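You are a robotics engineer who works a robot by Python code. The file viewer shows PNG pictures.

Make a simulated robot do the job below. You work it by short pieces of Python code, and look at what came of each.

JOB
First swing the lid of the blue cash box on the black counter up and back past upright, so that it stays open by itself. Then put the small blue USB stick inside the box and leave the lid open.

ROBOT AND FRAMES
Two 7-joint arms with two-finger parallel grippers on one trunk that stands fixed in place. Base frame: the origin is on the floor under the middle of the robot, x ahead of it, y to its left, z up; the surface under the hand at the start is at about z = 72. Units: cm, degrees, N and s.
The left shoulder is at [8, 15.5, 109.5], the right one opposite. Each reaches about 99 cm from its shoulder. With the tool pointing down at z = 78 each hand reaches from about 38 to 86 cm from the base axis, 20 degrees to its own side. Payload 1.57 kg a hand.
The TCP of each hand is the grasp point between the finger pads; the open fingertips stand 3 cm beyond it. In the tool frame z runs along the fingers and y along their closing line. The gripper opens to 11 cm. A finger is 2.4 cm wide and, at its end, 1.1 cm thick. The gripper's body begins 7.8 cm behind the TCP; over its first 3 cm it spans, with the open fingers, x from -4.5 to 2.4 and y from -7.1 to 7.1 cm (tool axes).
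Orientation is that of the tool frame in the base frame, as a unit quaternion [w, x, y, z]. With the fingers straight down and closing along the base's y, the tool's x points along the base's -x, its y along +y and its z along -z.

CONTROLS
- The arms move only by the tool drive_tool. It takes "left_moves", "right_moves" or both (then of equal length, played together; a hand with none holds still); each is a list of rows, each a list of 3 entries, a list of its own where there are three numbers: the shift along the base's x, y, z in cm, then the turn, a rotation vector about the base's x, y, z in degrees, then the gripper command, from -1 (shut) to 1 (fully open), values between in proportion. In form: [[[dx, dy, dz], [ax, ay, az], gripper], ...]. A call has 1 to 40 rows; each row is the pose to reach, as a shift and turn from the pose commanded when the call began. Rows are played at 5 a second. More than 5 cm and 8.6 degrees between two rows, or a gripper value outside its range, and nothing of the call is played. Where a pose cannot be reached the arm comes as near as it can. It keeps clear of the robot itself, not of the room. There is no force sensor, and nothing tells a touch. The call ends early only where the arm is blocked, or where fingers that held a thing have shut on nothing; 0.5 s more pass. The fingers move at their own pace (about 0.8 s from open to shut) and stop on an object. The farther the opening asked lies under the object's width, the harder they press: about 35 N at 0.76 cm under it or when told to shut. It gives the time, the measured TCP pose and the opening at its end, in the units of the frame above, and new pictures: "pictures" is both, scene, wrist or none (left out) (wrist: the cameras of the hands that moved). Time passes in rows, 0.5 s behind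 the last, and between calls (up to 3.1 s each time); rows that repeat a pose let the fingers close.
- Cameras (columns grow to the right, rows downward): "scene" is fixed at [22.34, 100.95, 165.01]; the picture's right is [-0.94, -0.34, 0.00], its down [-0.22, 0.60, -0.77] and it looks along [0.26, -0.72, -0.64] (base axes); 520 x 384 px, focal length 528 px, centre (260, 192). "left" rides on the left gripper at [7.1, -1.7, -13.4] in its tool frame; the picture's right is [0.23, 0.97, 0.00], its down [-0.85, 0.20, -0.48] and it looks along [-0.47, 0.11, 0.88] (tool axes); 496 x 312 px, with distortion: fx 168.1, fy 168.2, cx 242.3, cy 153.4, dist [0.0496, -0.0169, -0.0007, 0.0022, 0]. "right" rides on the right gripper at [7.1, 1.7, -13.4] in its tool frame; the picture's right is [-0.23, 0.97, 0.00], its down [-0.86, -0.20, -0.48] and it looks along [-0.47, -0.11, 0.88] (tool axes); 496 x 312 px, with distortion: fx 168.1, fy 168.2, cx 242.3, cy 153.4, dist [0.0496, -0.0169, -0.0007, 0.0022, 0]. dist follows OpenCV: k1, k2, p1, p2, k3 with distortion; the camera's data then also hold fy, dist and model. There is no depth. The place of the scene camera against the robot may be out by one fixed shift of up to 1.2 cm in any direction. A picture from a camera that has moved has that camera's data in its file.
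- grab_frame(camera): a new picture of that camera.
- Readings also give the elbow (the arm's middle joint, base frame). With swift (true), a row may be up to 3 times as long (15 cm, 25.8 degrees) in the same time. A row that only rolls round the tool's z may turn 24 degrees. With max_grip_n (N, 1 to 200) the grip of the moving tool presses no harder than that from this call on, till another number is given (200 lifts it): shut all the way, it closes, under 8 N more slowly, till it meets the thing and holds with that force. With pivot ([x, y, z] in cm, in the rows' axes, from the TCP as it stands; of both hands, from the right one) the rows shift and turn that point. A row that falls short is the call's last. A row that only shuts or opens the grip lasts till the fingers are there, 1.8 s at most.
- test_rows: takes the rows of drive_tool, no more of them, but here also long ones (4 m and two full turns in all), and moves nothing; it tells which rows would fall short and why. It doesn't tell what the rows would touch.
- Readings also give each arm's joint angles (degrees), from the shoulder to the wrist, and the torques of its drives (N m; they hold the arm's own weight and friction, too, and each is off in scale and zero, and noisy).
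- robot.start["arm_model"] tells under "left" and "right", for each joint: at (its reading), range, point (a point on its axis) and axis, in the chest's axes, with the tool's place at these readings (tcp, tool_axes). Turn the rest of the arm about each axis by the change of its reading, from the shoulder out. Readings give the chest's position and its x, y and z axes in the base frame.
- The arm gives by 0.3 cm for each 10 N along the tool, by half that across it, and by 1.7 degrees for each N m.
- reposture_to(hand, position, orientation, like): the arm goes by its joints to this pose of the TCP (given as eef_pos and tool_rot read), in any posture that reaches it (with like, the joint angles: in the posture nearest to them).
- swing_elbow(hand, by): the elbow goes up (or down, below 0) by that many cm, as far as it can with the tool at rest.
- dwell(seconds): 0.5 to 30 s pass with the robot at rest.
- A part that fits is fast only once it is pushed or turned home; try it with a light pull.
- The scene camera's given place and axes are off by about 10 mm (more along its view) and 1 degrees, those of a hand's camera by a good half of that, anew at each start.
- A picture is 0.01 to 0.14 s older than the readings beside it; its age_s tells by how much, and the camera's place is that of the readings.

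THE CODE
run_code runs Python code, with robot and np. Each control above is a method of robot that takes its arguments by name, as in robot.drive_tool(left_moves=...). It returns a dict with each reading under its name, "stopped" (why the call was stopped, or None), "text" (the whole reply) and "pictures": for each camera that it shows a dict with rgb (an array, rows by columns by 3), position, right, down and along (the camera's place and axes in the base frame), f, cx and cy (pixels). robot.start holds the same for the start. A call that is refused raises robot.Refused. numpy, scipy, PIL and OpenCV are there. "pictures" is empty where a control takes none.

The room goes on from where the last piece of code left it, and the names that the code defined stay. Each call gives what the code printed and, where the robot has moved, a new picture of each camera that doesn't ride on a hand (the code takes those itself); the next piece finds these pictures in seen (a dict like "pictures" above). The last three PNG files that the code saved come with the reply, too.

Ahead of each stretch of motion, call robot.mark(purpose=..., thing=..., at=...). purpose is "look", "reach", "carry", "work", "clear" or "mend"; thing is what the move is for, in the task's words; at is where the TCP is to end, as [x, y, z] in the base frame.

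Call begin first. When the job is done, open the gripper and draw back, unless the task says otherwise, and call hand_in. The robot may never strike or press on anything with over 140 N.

Request:
begin()

```text
The code runs in /workdir/runs/start0.
clock: 0.0
left_eef_pos: [51.79, 45.04, 113.45]
left_tool_rot: [-0.002, -0.001, 1.0, -0.001]
left_grip_width: 10.99
left_joint angles: [29.7, 16.8, 0.3, 85.6, -8.4, 73.2, -27.3]
left_joint torques: [-1.7, -17.4, 2.05, -8.13, 0.08, -0.11, 0.12]
left_elbow: [20.96, 28.6, 144.27]
right_eef_pos: [62.76, -5.24, 108.15]
right_tool_rot: [0.0, 0.0, 1.0, 0.001]
right_grip_width: 11.02
right_joint angles: [-14.0, 29.7, 0.2, 84.9, -9.8, 67.9, 18.0]
right_joint torques: [-1.23, -18.71, 1.08, -7.04, -0.02, -0.38, -0.13]
right_elbow: [30.2, -15.13, 141.75]
chest position: [8.31, 0.12, 109.53]
chest axes: [[1.0, 0.0004, -0.0032], [-0.0004, 1.0, -0.0008], [0.0032, 0.0009, 1.0]]
at 0 s; pictures: scene
```

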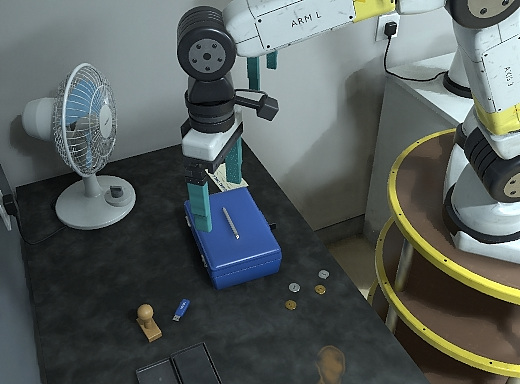

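```python
from PIL import Image
import cv2, os
print(robot.start.keys())
print(robot.start["arm_model"])
P={}
for c in ['scene','left','right']:
    r=robot.grab_frame(camera=c)
    p=r['pictures'][c]
    P[c]=p
    print(c,{k:v for k,v in p.items() if k!='rgb'})
    Image.fromarray(p['rgb']).resize((p['rgb'].shape[1]*3,p['rgb'].shape[0]*3),Image.LANCZOS).save(c+'0.png')
print(os.getcwd())
```

```text
dict_keys(['stopped', 'text', 'clock', 'left_eef_pos', 'left_tool_rot', 'left_grip_width', 'left_joint angles', 'left_joint torques', 'left_elbow', 'right_eef_pos', 'right_tool_rot', 'right_grip_width', 'right_joint angles', 'right_joint torques', 'right_elbow', 'chest position', 'chest axes', 'pictures', 'arm_model'])
{'left': {'at': [29.74, 16.75, 0.32, 85.59, -8.37, 73.18, -27.31], 'range': [[-129.0, 129.0], [-84.0, 118.0], [-147.0, 147.0], [2.0, 147.0], [-164.0, 164.0], [-115.0, 115.0], [-172.0, 172.0]], 'point': [[-0.31, 13.03, -14.76], [-0.35, 15.41, 0.05], [2.56, 18.85, 10.92], [12.56, 28.51, 34.9], [22.75, 34.4, 35.39], [42.9, 44.8, 28.67], [42.93, 44.81, 21.67]], 'axis': [[-0.0032, 0.1585, 0.9874], [-0.4956, 0.8573, -0.1392], [-0.2473, -0.2929, -0.9236], [-0.4909, 0.8597, -0.1412], [-0.8519, -0.4397, 0.2843], [-0.4591, 0.8884, -0.0017], [-0.0054, -0.0009, 1.0]], 'slides': [False, False, False, False, False, False, False], 'tcp': [43.03, 44.82, 4.37], 'tool_axes': [[-1.0, -0.0003, -0.0054], [-0.0003, 1.0, 0.0009], [0.0054, 0.0009, -1.0]]}, 'right': {'at': [-13.96, 29.69, 0.23, 84.85, -9.75, 67.86, 18.01], 'range': [[-129.0, 129.0], [-84.0, 118.0], [-147.0, 147.0], [2.0, 147.0], [-164.0, 164.0], [-115.0, 115.0], [-172.0, 172.0]], 'point': [[-0.31, -13.19, -14.78], [-0.35, -15.59, 0.02], [5.27, -15.84, 10.36], [21.64, -15.3, 32.72], [33.01, -12.29, 32.12], [53.89, -5.5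, 23.33], [53.93, -5.5, 16.33]], 'axis': [[0.0032, 0.1601, -0.9871], [-0.2418, 0.9579, 0.1546], [0.4779, -0.0211, 0.8782], [-0.2452, 0.9568, 0.1564], [0.883, 0.287, -0.3714], [-0.3094, 0.9509, -0.0008], [0.0058, 0.001, -1.0]], 'slides': [False, False, False, False, False, False, False], 'tcp': [54.03, -5.48, -0.97], 'tool_axes': [[-1.0, -0.0003, -0.0058], [-0.0003, 1.0, 0.001], [0.0058, 0.001, -1.0]]}}
scene {'position': array([ 22.34, 100.95, 165.01]), 'right': array([-0.9387, -0.3446,  0.    ]), 'down': array([-0.2207,  0.6013, -0.7679]), 'along': array([ 0.2646, -0.7209, -0.6405]), 'f': 527.5, 'cx': 260.0, 'cy': 192.0, 'age_s': 0.084}
left {'position': array([ 44.56,  43.35, 126.77]), 'right': array([-2.260e-01,  9.741e-01,  9.000e-04]), 'down': array([0.8567, 0.1983, 0.4762]), 'along': array([ 0.4637,  0.1084, -0.8794]), 'f': 168.1, 'cx': 242.3, 'cy': 153.4, 'fy': 168.2, 'dist': array([ 0.0496, -0.0169, -0.0007,  0.0022,  0.    ]), 'model': 'radial', 'age_s': 0.094}
right {'position': array([ 55.58,  -3.7 , 121.64]), 'right': array([ 2.264e-01,  9.740e-01, -8.000e-04]), 'down': array([ 0.8561, -0.1986,  0.4772]), 'along': array([ 0.4646, -0.1087, -0.8788]), 'f': 168.1, 'cx': 242.3, 'cy': 153.4, 'fy': 168.2, 'dist': array([ 0.0496, -0.0169, -0.0007,  0.0022,  0.    ]), 'model': 'radial', 'age_s': 0.097}
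/workdir/runs/start0
at 0 s; pictures: scene0.png, left0.png, right0.png
```

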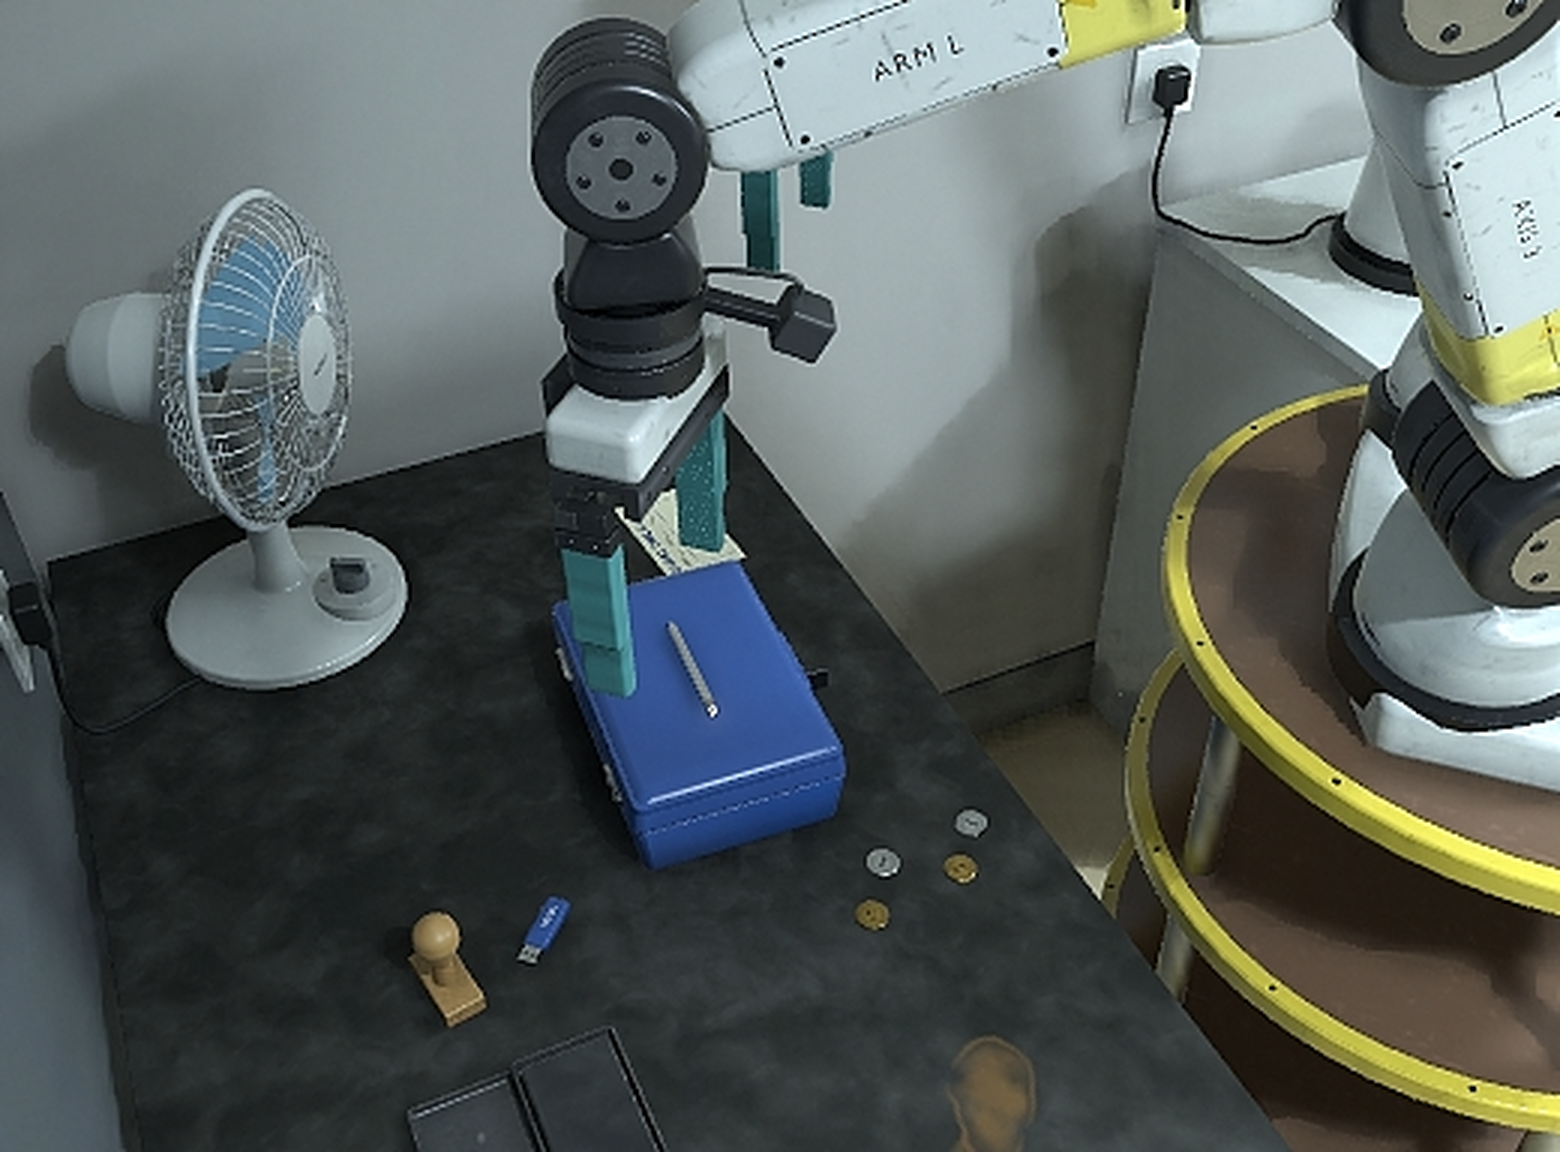

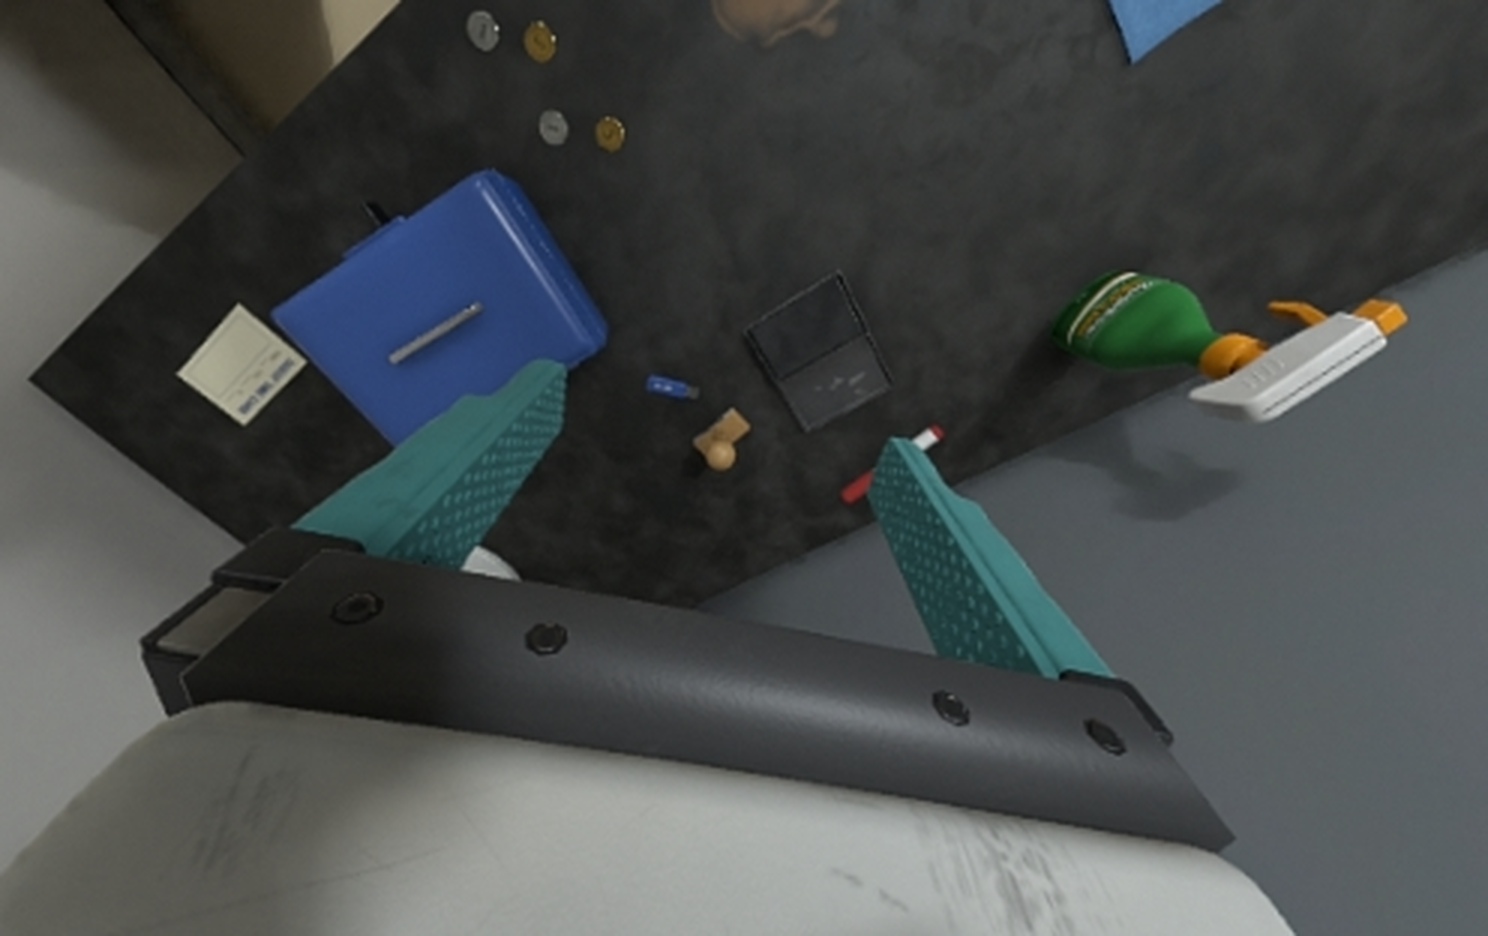

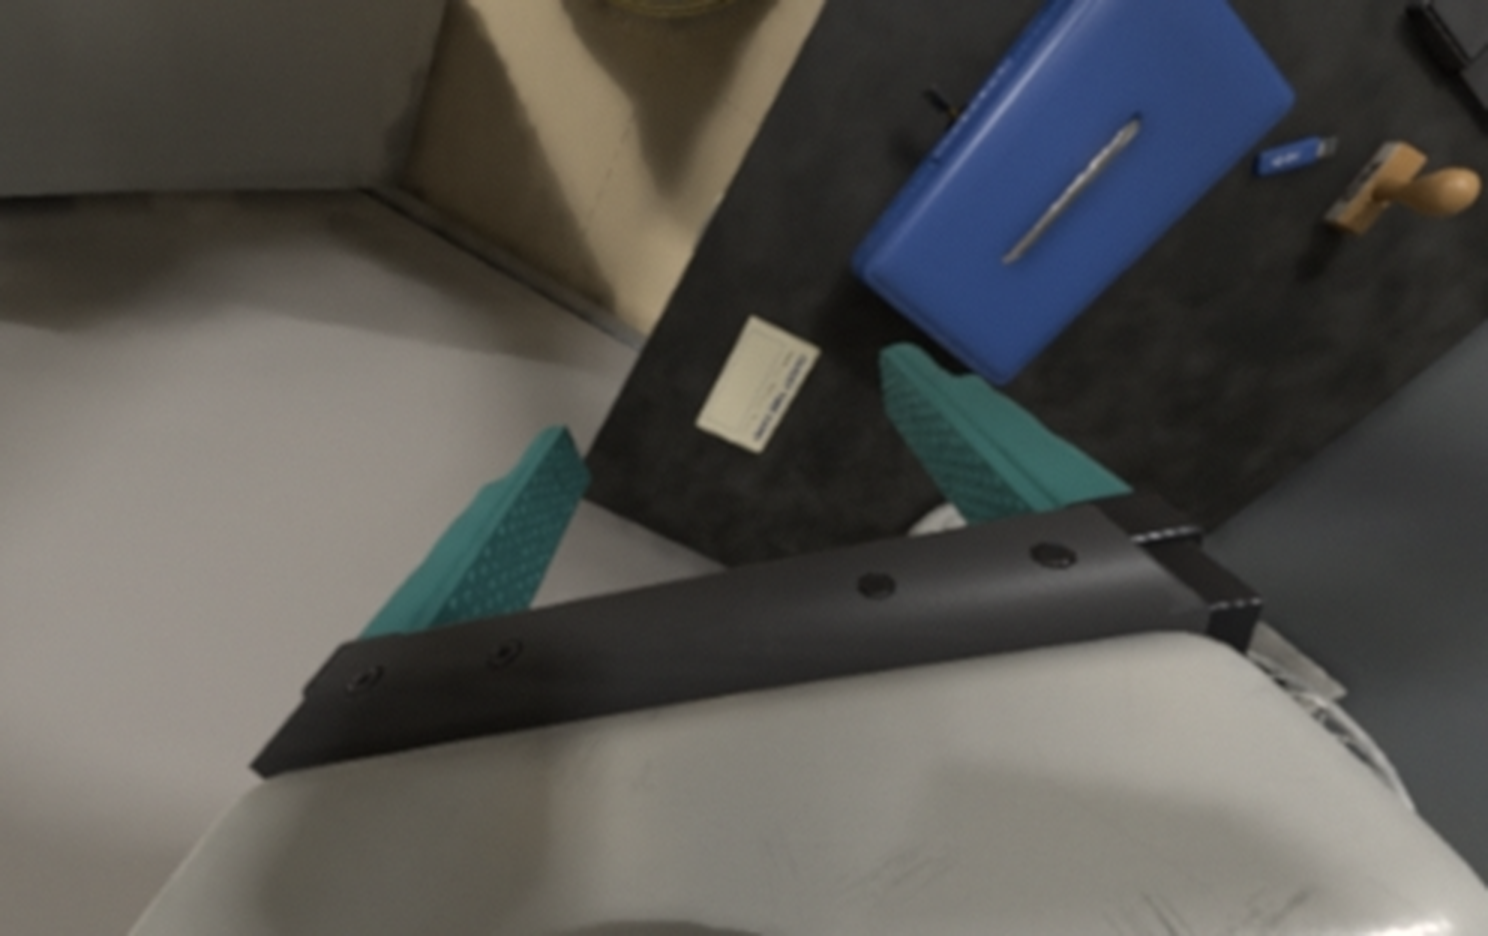

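```python
from scipy.spatial.transform import Rotation as R
def avg(c,n=8):
    ims=[];
    for i in range(n):
        p=robot.grab_frame(camera=c)['pictures'][c]; ims.append(p['rgb'].astype(float))
    p=dict(p); p['rgb']=np.mean(ims,0).round().astype(np.uint8); return p
def crop(p,box,s,name,gamma=1.0,grid=True):
    im=p['rgb'] if isinstance(p,dict) else p
    x0,y0,x1,y1=box
    c=im[y0:y1,x0:x1].astype(float)
    c=(255*(c/255)**gamma).astype(np.uint8)
    c=cv2.resize(c,None,fx=s,fy=s,interpolation=cv2.INTER_CUBIC)
    if grid:
        for x in range((x0+9)//10*10,x1,10):
            X=int((x-x0+0.5)*s); cv2.line(c,(X,0),(X,8),(255,255,0),1); cv2.putText(c,str(x),(X-12,22),0,0.4,(255,255,0),1)
        for y in range((y0+9)//10*10,y1,10):
            Y=int((y-y0+0.5)*s); cv2.line(c,(0,Y),(8,Y),(255,255,0),1); cv2.putText(c,str(y),(10,Y+4),0,0.4,(255,255,0),1)
    Image.fromarray(c).save(name); return c
def ray(p,u,v):
    if 'dist' in p:
        K=np.array([[p['f'],0,p['cx']],[0,p['fy'],p['cy']],[0,0,1]])
        x,y=cv2.undistortPoints(np.array([[[u,v]]],float),K,np.array(p['dist']))[0,0]
    else: x,y=(u-p['cx'])/p['f'],(v-p['cy'])/p['f']
    d=np.array(p['along'])+x*np.array(p['right'])+y*np.array(p['down'])
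    return np.array(p['position']),d/np.linalg.norm(d)
def onz(p,u,v,z):
    o,d=ray(p,u,v); return o+d*(z-o[2])/d[2]
def proj(p,X):
    X=np.atleast_2d(X)-p['position']
    x=X@p['right']/(X@p['along']); y=X@p['down']/(X@p['along'])
    if 'dist' in p:
        k1,k2,p1,p2,k3=p['dist']; r2=x*x+y*y; k=1+k1*r2+k2*r2*r2
        x,y=x*k+2*p1*x*y+p2*(r2+2*x*x), y*k+p1*(r2+2*y*y)+2*p2*x*y
    return np.c_[p['f']*x+p['cx'],p.get('fy',p['f'])*y+p['cy']]
def tri(obs):
    A=np.zeros((3,3));b=np.zeros(3)
    for p,u,v in obs:
        o,d=ray(p,u,v); M=np.eye(3)-np.outer(d,d); A+=M;b+=M@o
    X=np.linalg.solve(A,b)
    return X,[ (proj(p,X)[0]-[u,v]).round(1) for p,u,v in obs]
P0={c:avg(c) for c in ['scene','left','right']}
print(np.abs(P0['scene']['rgb'].astype(float)-P['scene']['rgb']).mean())
crop(P0['scene'],(160,170,300,330),8,'a.png',0.7)
crop(P0['left'],(80,40,240,160),8,'b.png',0.7)
crop(P0['right'],(275,0,455,140),8,'c.png',0.7);
```

```text
0.6308460202991453
at 0 s; pictures: a.png, b.png, c.png
```

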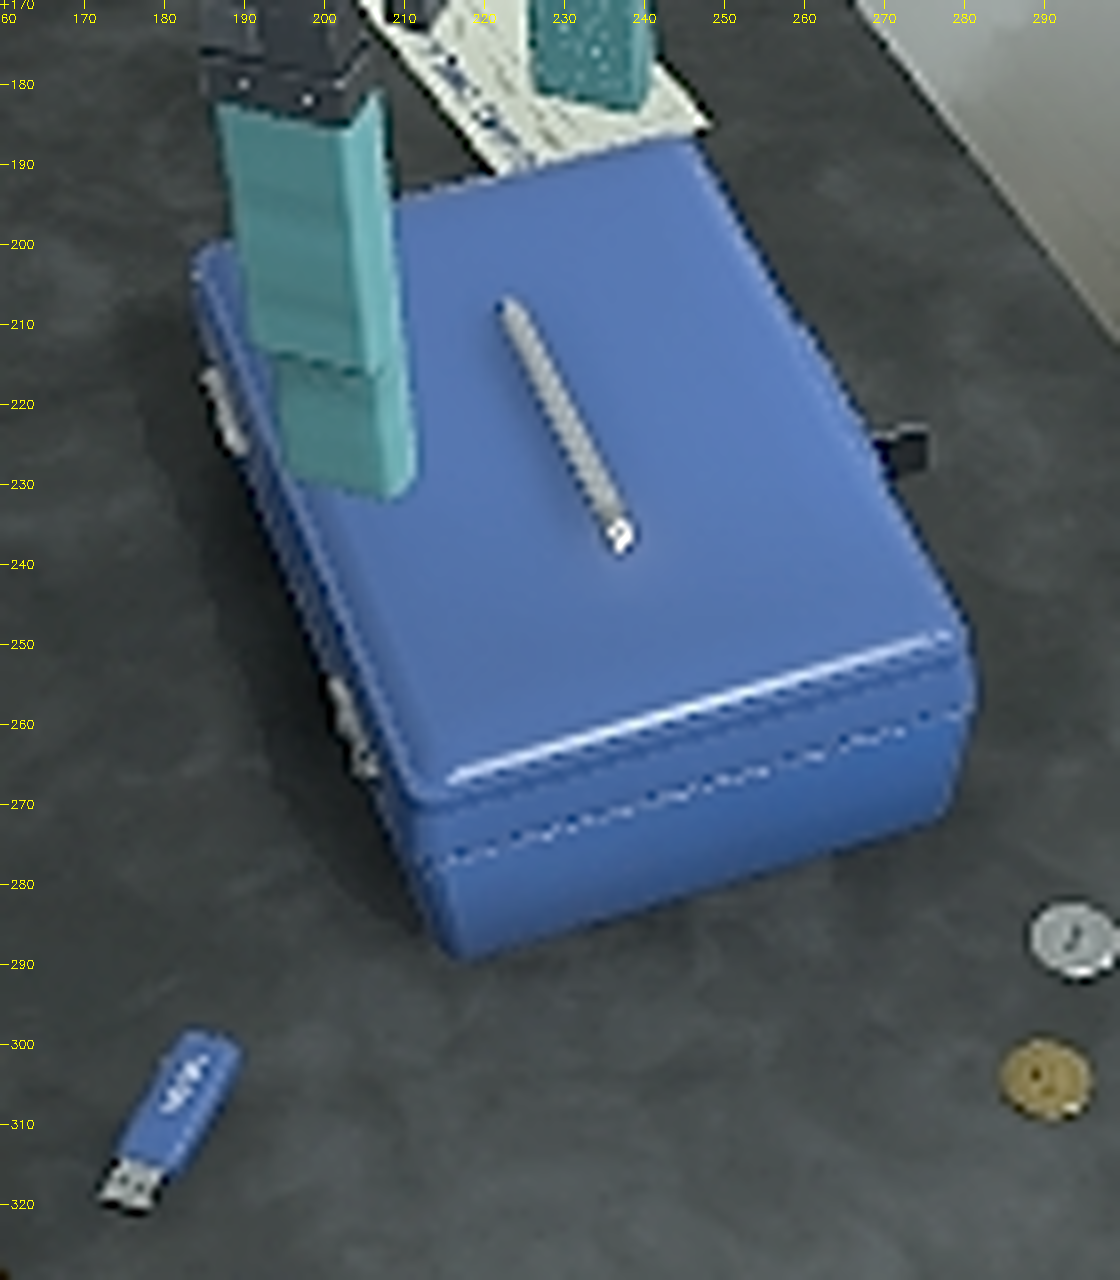

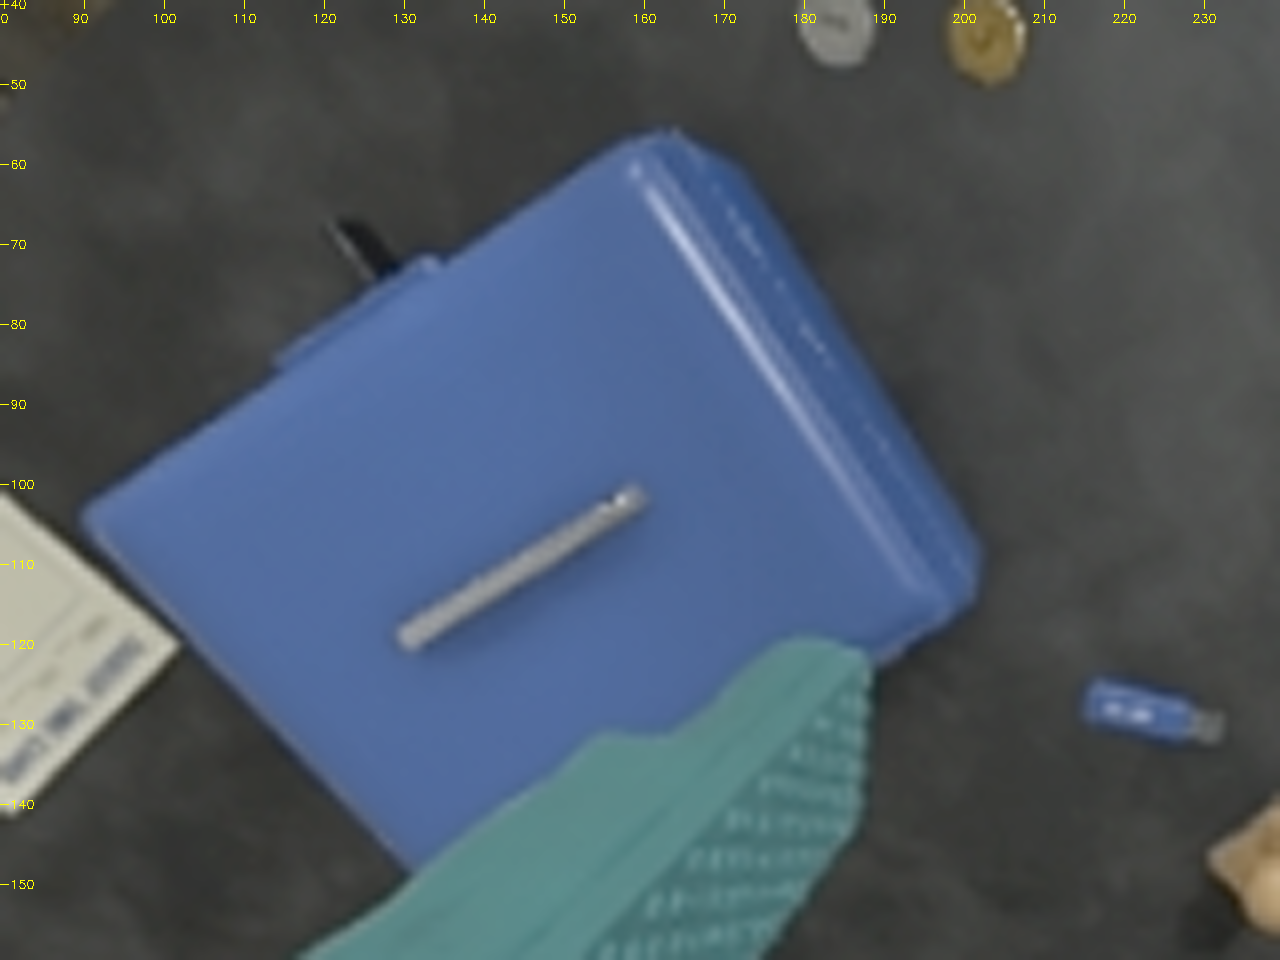

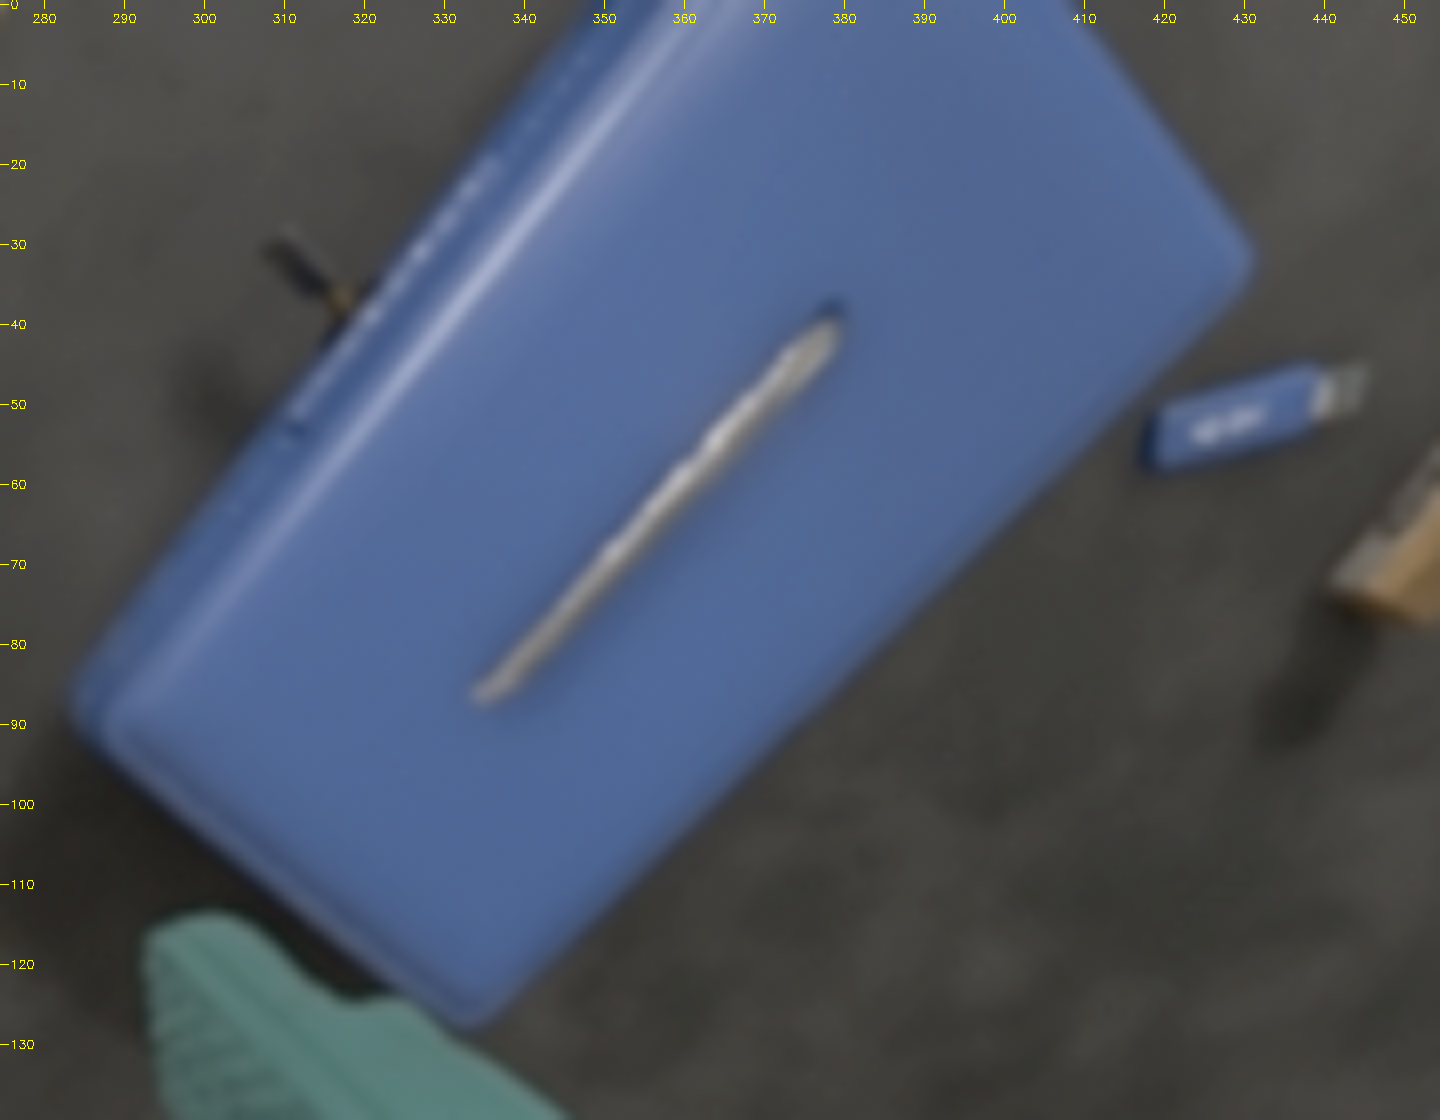

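```python
np.set_printoptions(precision=2,suppress=True)
S,L,Rr=P0['scene'],P0['left'],P0['right']
pts={
'handle R':[(S,223,208),(L,130.5,119),(Rr,335,86)],
'handle L':[(S,237,236),(L,158.5,101.8),(Rr,377.5,41.5)],
'usb blue end':[(S,186,299.5),(L,215.5,127),(Rr,419,54.5)],
'usb tip':[(S,174.5,320),(L,232.3,130.5),(Rr,444.5,48)],
'usb joint':[(S,177.3,314.5),(L,228,129.5),(Rr,439,48.5)],
'top FR':[(S,245.5,186.5),(L,90.5,104),(Rr,287.5,90)],
'top BL':[(S,211.5,270),(L,197.5,115.5),(Rr,431.5,31.5)],
'top BR':[(S,184,201.5),(Rr,333,128)],
'top FL':[(S,280,249.5),(L,159.5,57.5)],
'bot BL':[(S,216.5,289.5),(L,202.5,109)],
'bot FL':[(S,278,271.5),(L,171,60)],
'key end':[(S,275.5,225),(L,122.5,67),(Rr,309,30)],
'lip R':[(L,113.5,85),(Rr,310.5,52)],
'lip L':[(L,133,71.5),(Rr,335.5,19)],
'card c':[(S,248.3,185.3),(L,80,101),(Rr,250.5,105)],
}
for k,o in pts.items():
    X,e=tri(o); print(k,X,e, '| LR', tri([a for a in o if a[0] is not S])[0] if sum(a[0] is not S for a in o)>1 else '')
crop(P0['scene'],(120,240,350,384),6,'a.png',0.7)
crop(P0['left'],(0,0,310,170),5,'b.png',0.7)
crop(P0['right'],(180,0,496,200),5,'c.png',0.7);
```

```text
handle R [64.72 15.45 80.57] [array([-5.9,  0.9]), array([-3.8, -3.1]), array([ 0.7, -2.6])] | LR [65.64 15.82 79.61]
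handle L [58.1  23.1  80.56] [array([-6.7,  0.7]), array([-3.1, -3.4]), array([ 0.8, -3.9])] | LR [58.91 23.55 79.85]
usb blue end [64.09 38.14 73.22] [array([-6.4,  0.2]), array([-2.1, -3.3]), array([ 2.1, -2. ])] | LR [65.02 38.83 72.21]
usb tip [64.01 43.8  73.17] [array([-6.8,  0.1]), array([-2. , -3.4]), array([ 2.5, -2.1])] | LR [64.98 44.62 72.1 ]
usb joint [63.92 42.39 73.33] [array([-6.1,  0.1]), array([-1.8, -3.4]), array([ 2.3, -1.6])] | LR [64.8  43.11 72.38]
top FR [63.12  5.17 79.85] [array([-6.2,  0.8]), array([-4.4, -3.7]), array([-0.2, -2.7])] | LR [64.06  5.38 78.96]
top BL [59.34 33.6  79.97] [array([-5.4, -0.2]), array([-1.5, -3.8]), array([ 1.3, -1.2])] | LR [59.97 33.97 79.57]
top BR [74.58 15.1  80.28] [array([-2.9, -1.7]), array([-0.9, -3.2])] | LR 
top FL [47.22 23.96 81.02] [array([-5.5,  0.4]), array([-2.2, -6.2])] | LR 
bot BL [58.18 34.34 75.41] [array([-5.6, -1.8]), array([ 0. , -4.5])] | LR 
bot FL [47.6  23.96 73.72] [array([-5.7,  0.2]), array([-1.7, -5.6])] | LR 
key end [52.7  11.71 75.37] [array([-6.3,  1.5]), array([-3.8, -3.8]), array([-0.3, -3.6])] | LR [53.42 12.06 74.56]
lip R [57.73 11.23 77.82] [array([-0.3, -1.1]), array([0.4, 1.3])] | LR [57.73 11.23 77.82]
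lip L [53.18 16.32 77.58] [array([-0.3, -1.2]), array([0.3, 1.5])] | LR [53.18 16.32 77.58]
card c [66.06 -3.88 72.38] [array([-6. ,  1.1]), array([-4.6, -3.1]), array([-0.3, -2.5])] | LR [67.18 -3.91 71.  ]
at 0 s; pictures: a.png, b.png, c.png
```

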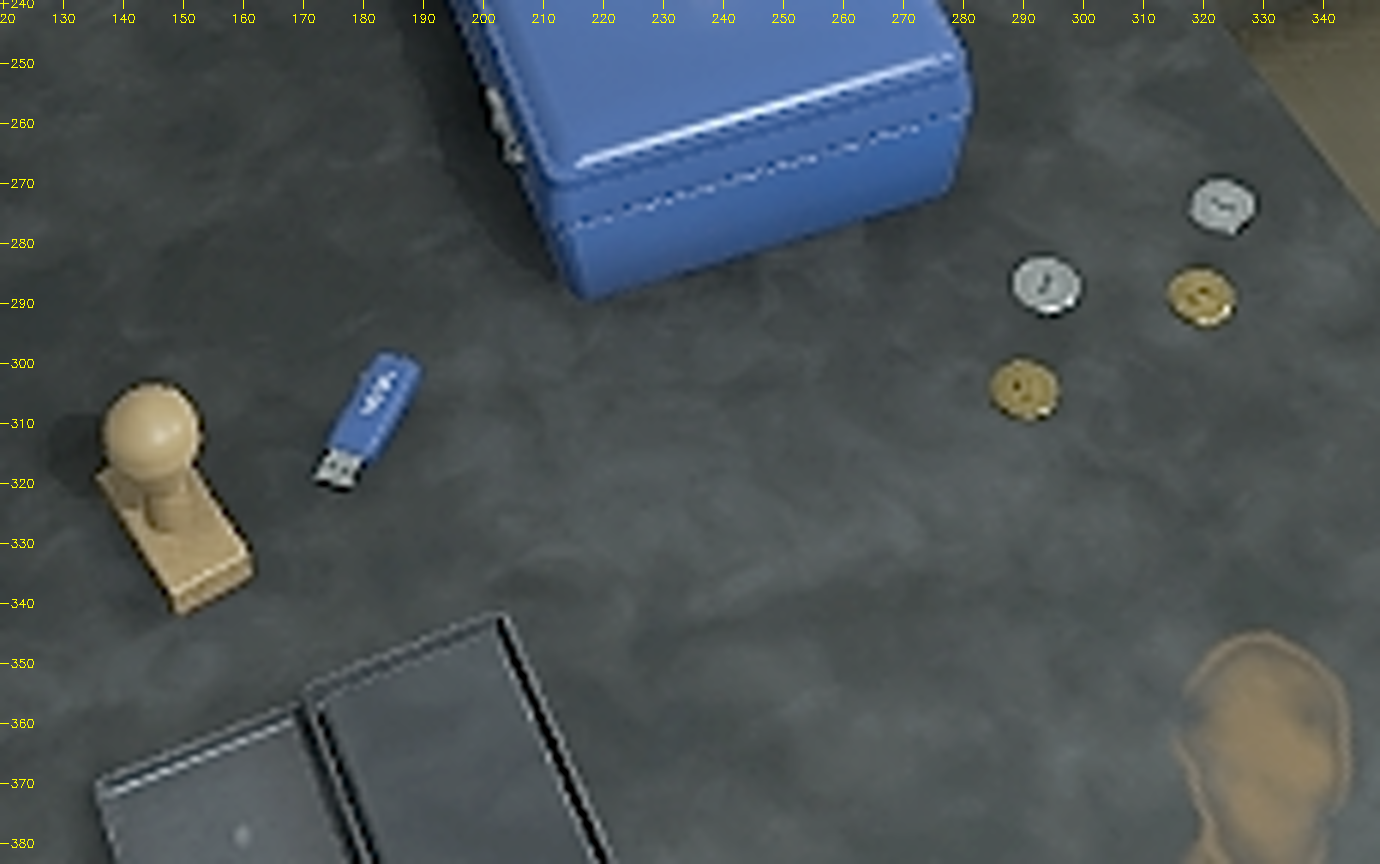

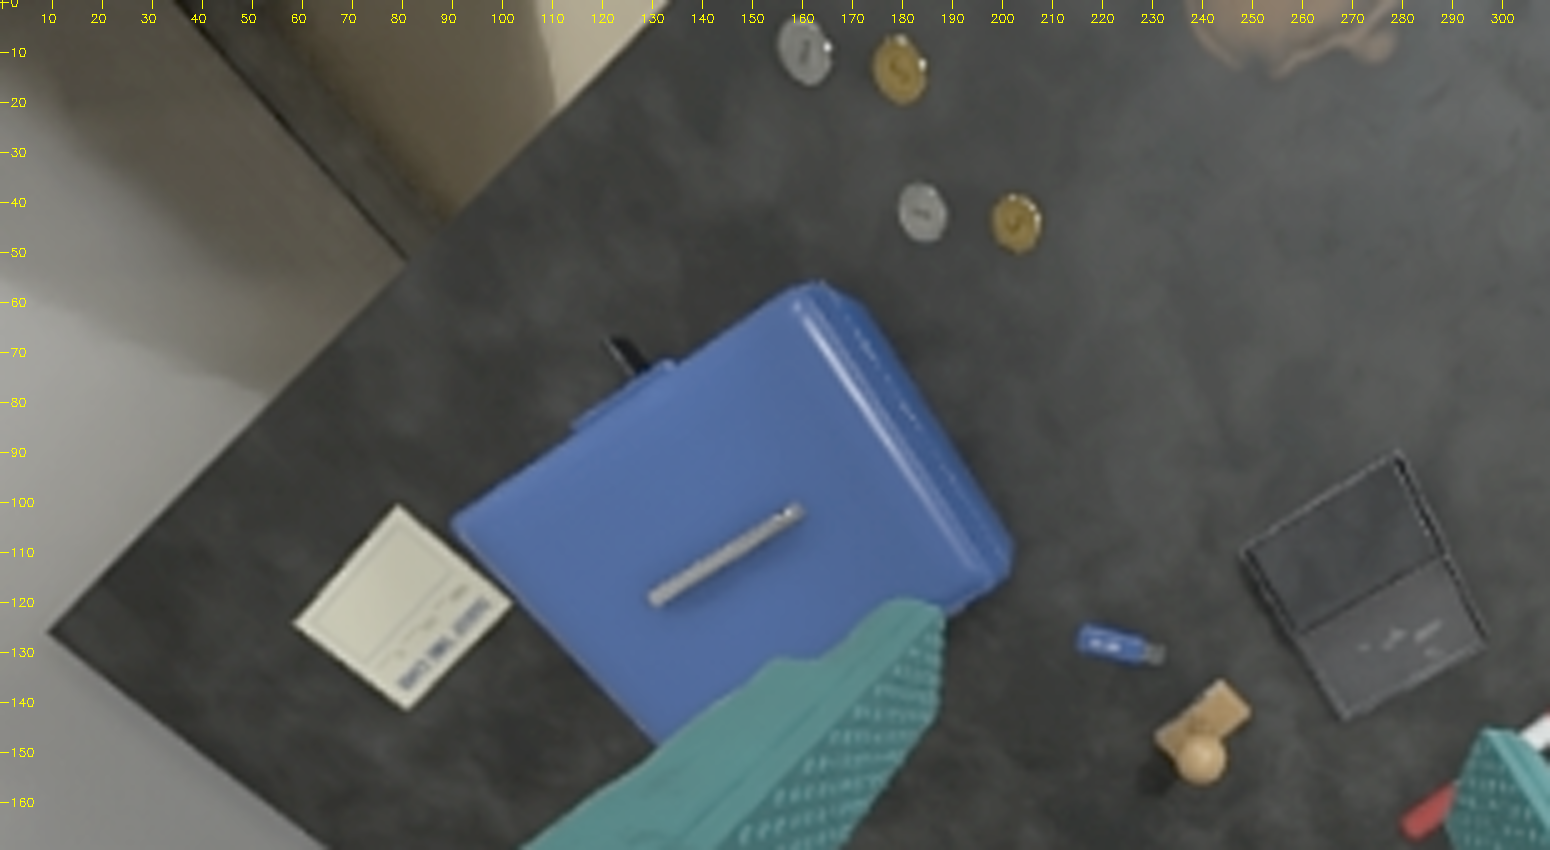

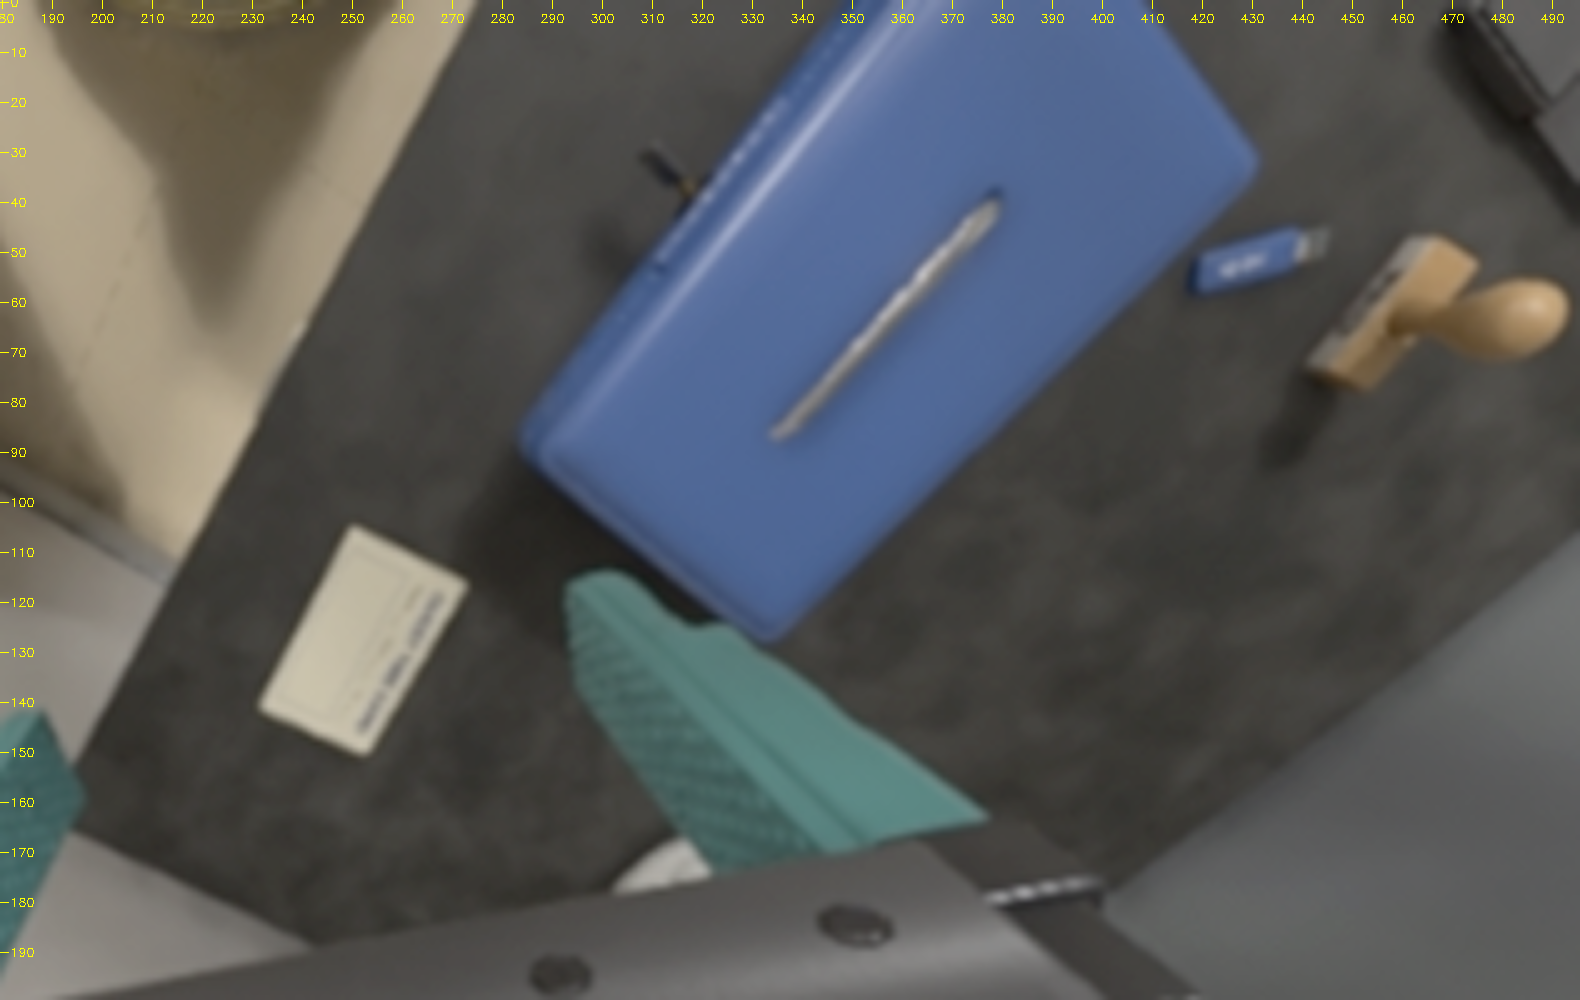

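```python
def Rq(q): return R.from_quat([q[1],q[2],q[3],q[0]])
st=robot.start
def tips(pos,q,w):
    M=Rq(q).as_matrix(); out=[]
    for s in(-1,1):
        for x,y in((1.2,0),(1.2,1.1),(-1.2,1.1),(-1.2,0)):
            out.append(np.array(pos)+M@np.array([x,s*(w/2+y),3.0]))
    return np.array(out)
def overlay(p,box,s,name,polys,gamma=0.7,closed=True):
    c=crop(p,box,s,name,gamma).copy()
    for X in polys:
        uv=(proj(p,X)-box[:2]+0.5)*s
        cv2.polylines(c,[uv.round().astype(np.int32)],closed,(255,60,60),1,cv2.LINE_AA)
        for a in uv: cv2.circle(c,tuple(int(round(t)) for t in a),2,(255,0,0),-1)
    Image.fromarray(c).save(name)
TL=tips(st['left_eef_pos'],st['left_tool_rot'],11);TR=tips(st['right_eef_pos'],st['right_tool_rot'],11)
overlay(L,(140,100,340,200),8,'a.png',[TL[:4],TL[4:]])
overlay(Rr,(140,100,340,200),8,'b.png',[TR[:4],TR[4:]])
overlay(S,(170,40,300,240),7,'c.png',[TL[:4],TL[4:],TR[:4],TR[4:]])
print(proj(L,TL),proj(Rr,TR),proj(S,TL),proj(S,TR))
```

```text
[[190.84 119.44]
 [179.45 116.93]
 [178.39 138.89]
 [189.05 141.05]
 [295.42 142.01]
 [305.26 144.09]
 [296.7  162.78]
 [287.43 160.92]] [[191.07 140.69]
 [181.39 142.77]
 [189.75 161.39]
 [198.88 159.52]
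 [295.03 117.79]
 [306.46 115.22]
 [307.51 137.24]
 [296.79 139.45]] [[227.43 184.21]
 [230.   180.27]
 [216.72 177.25]
 [214.05 181.12]
 [198.91 227.86]
 [195.73 232.72]
 [181.13 228.9 ]
 [184.42 224.12]] [[266.82  70.22]
 [268.31  68.29]
 [259.18  66.75]
 [257.63  68.66]
 [250.78  90.93]
 [249.06  93.16]
 [239.31  91.37]
 [241.08  89.17]]
at 0 s; pictures: a.png, b.png, c.png
```

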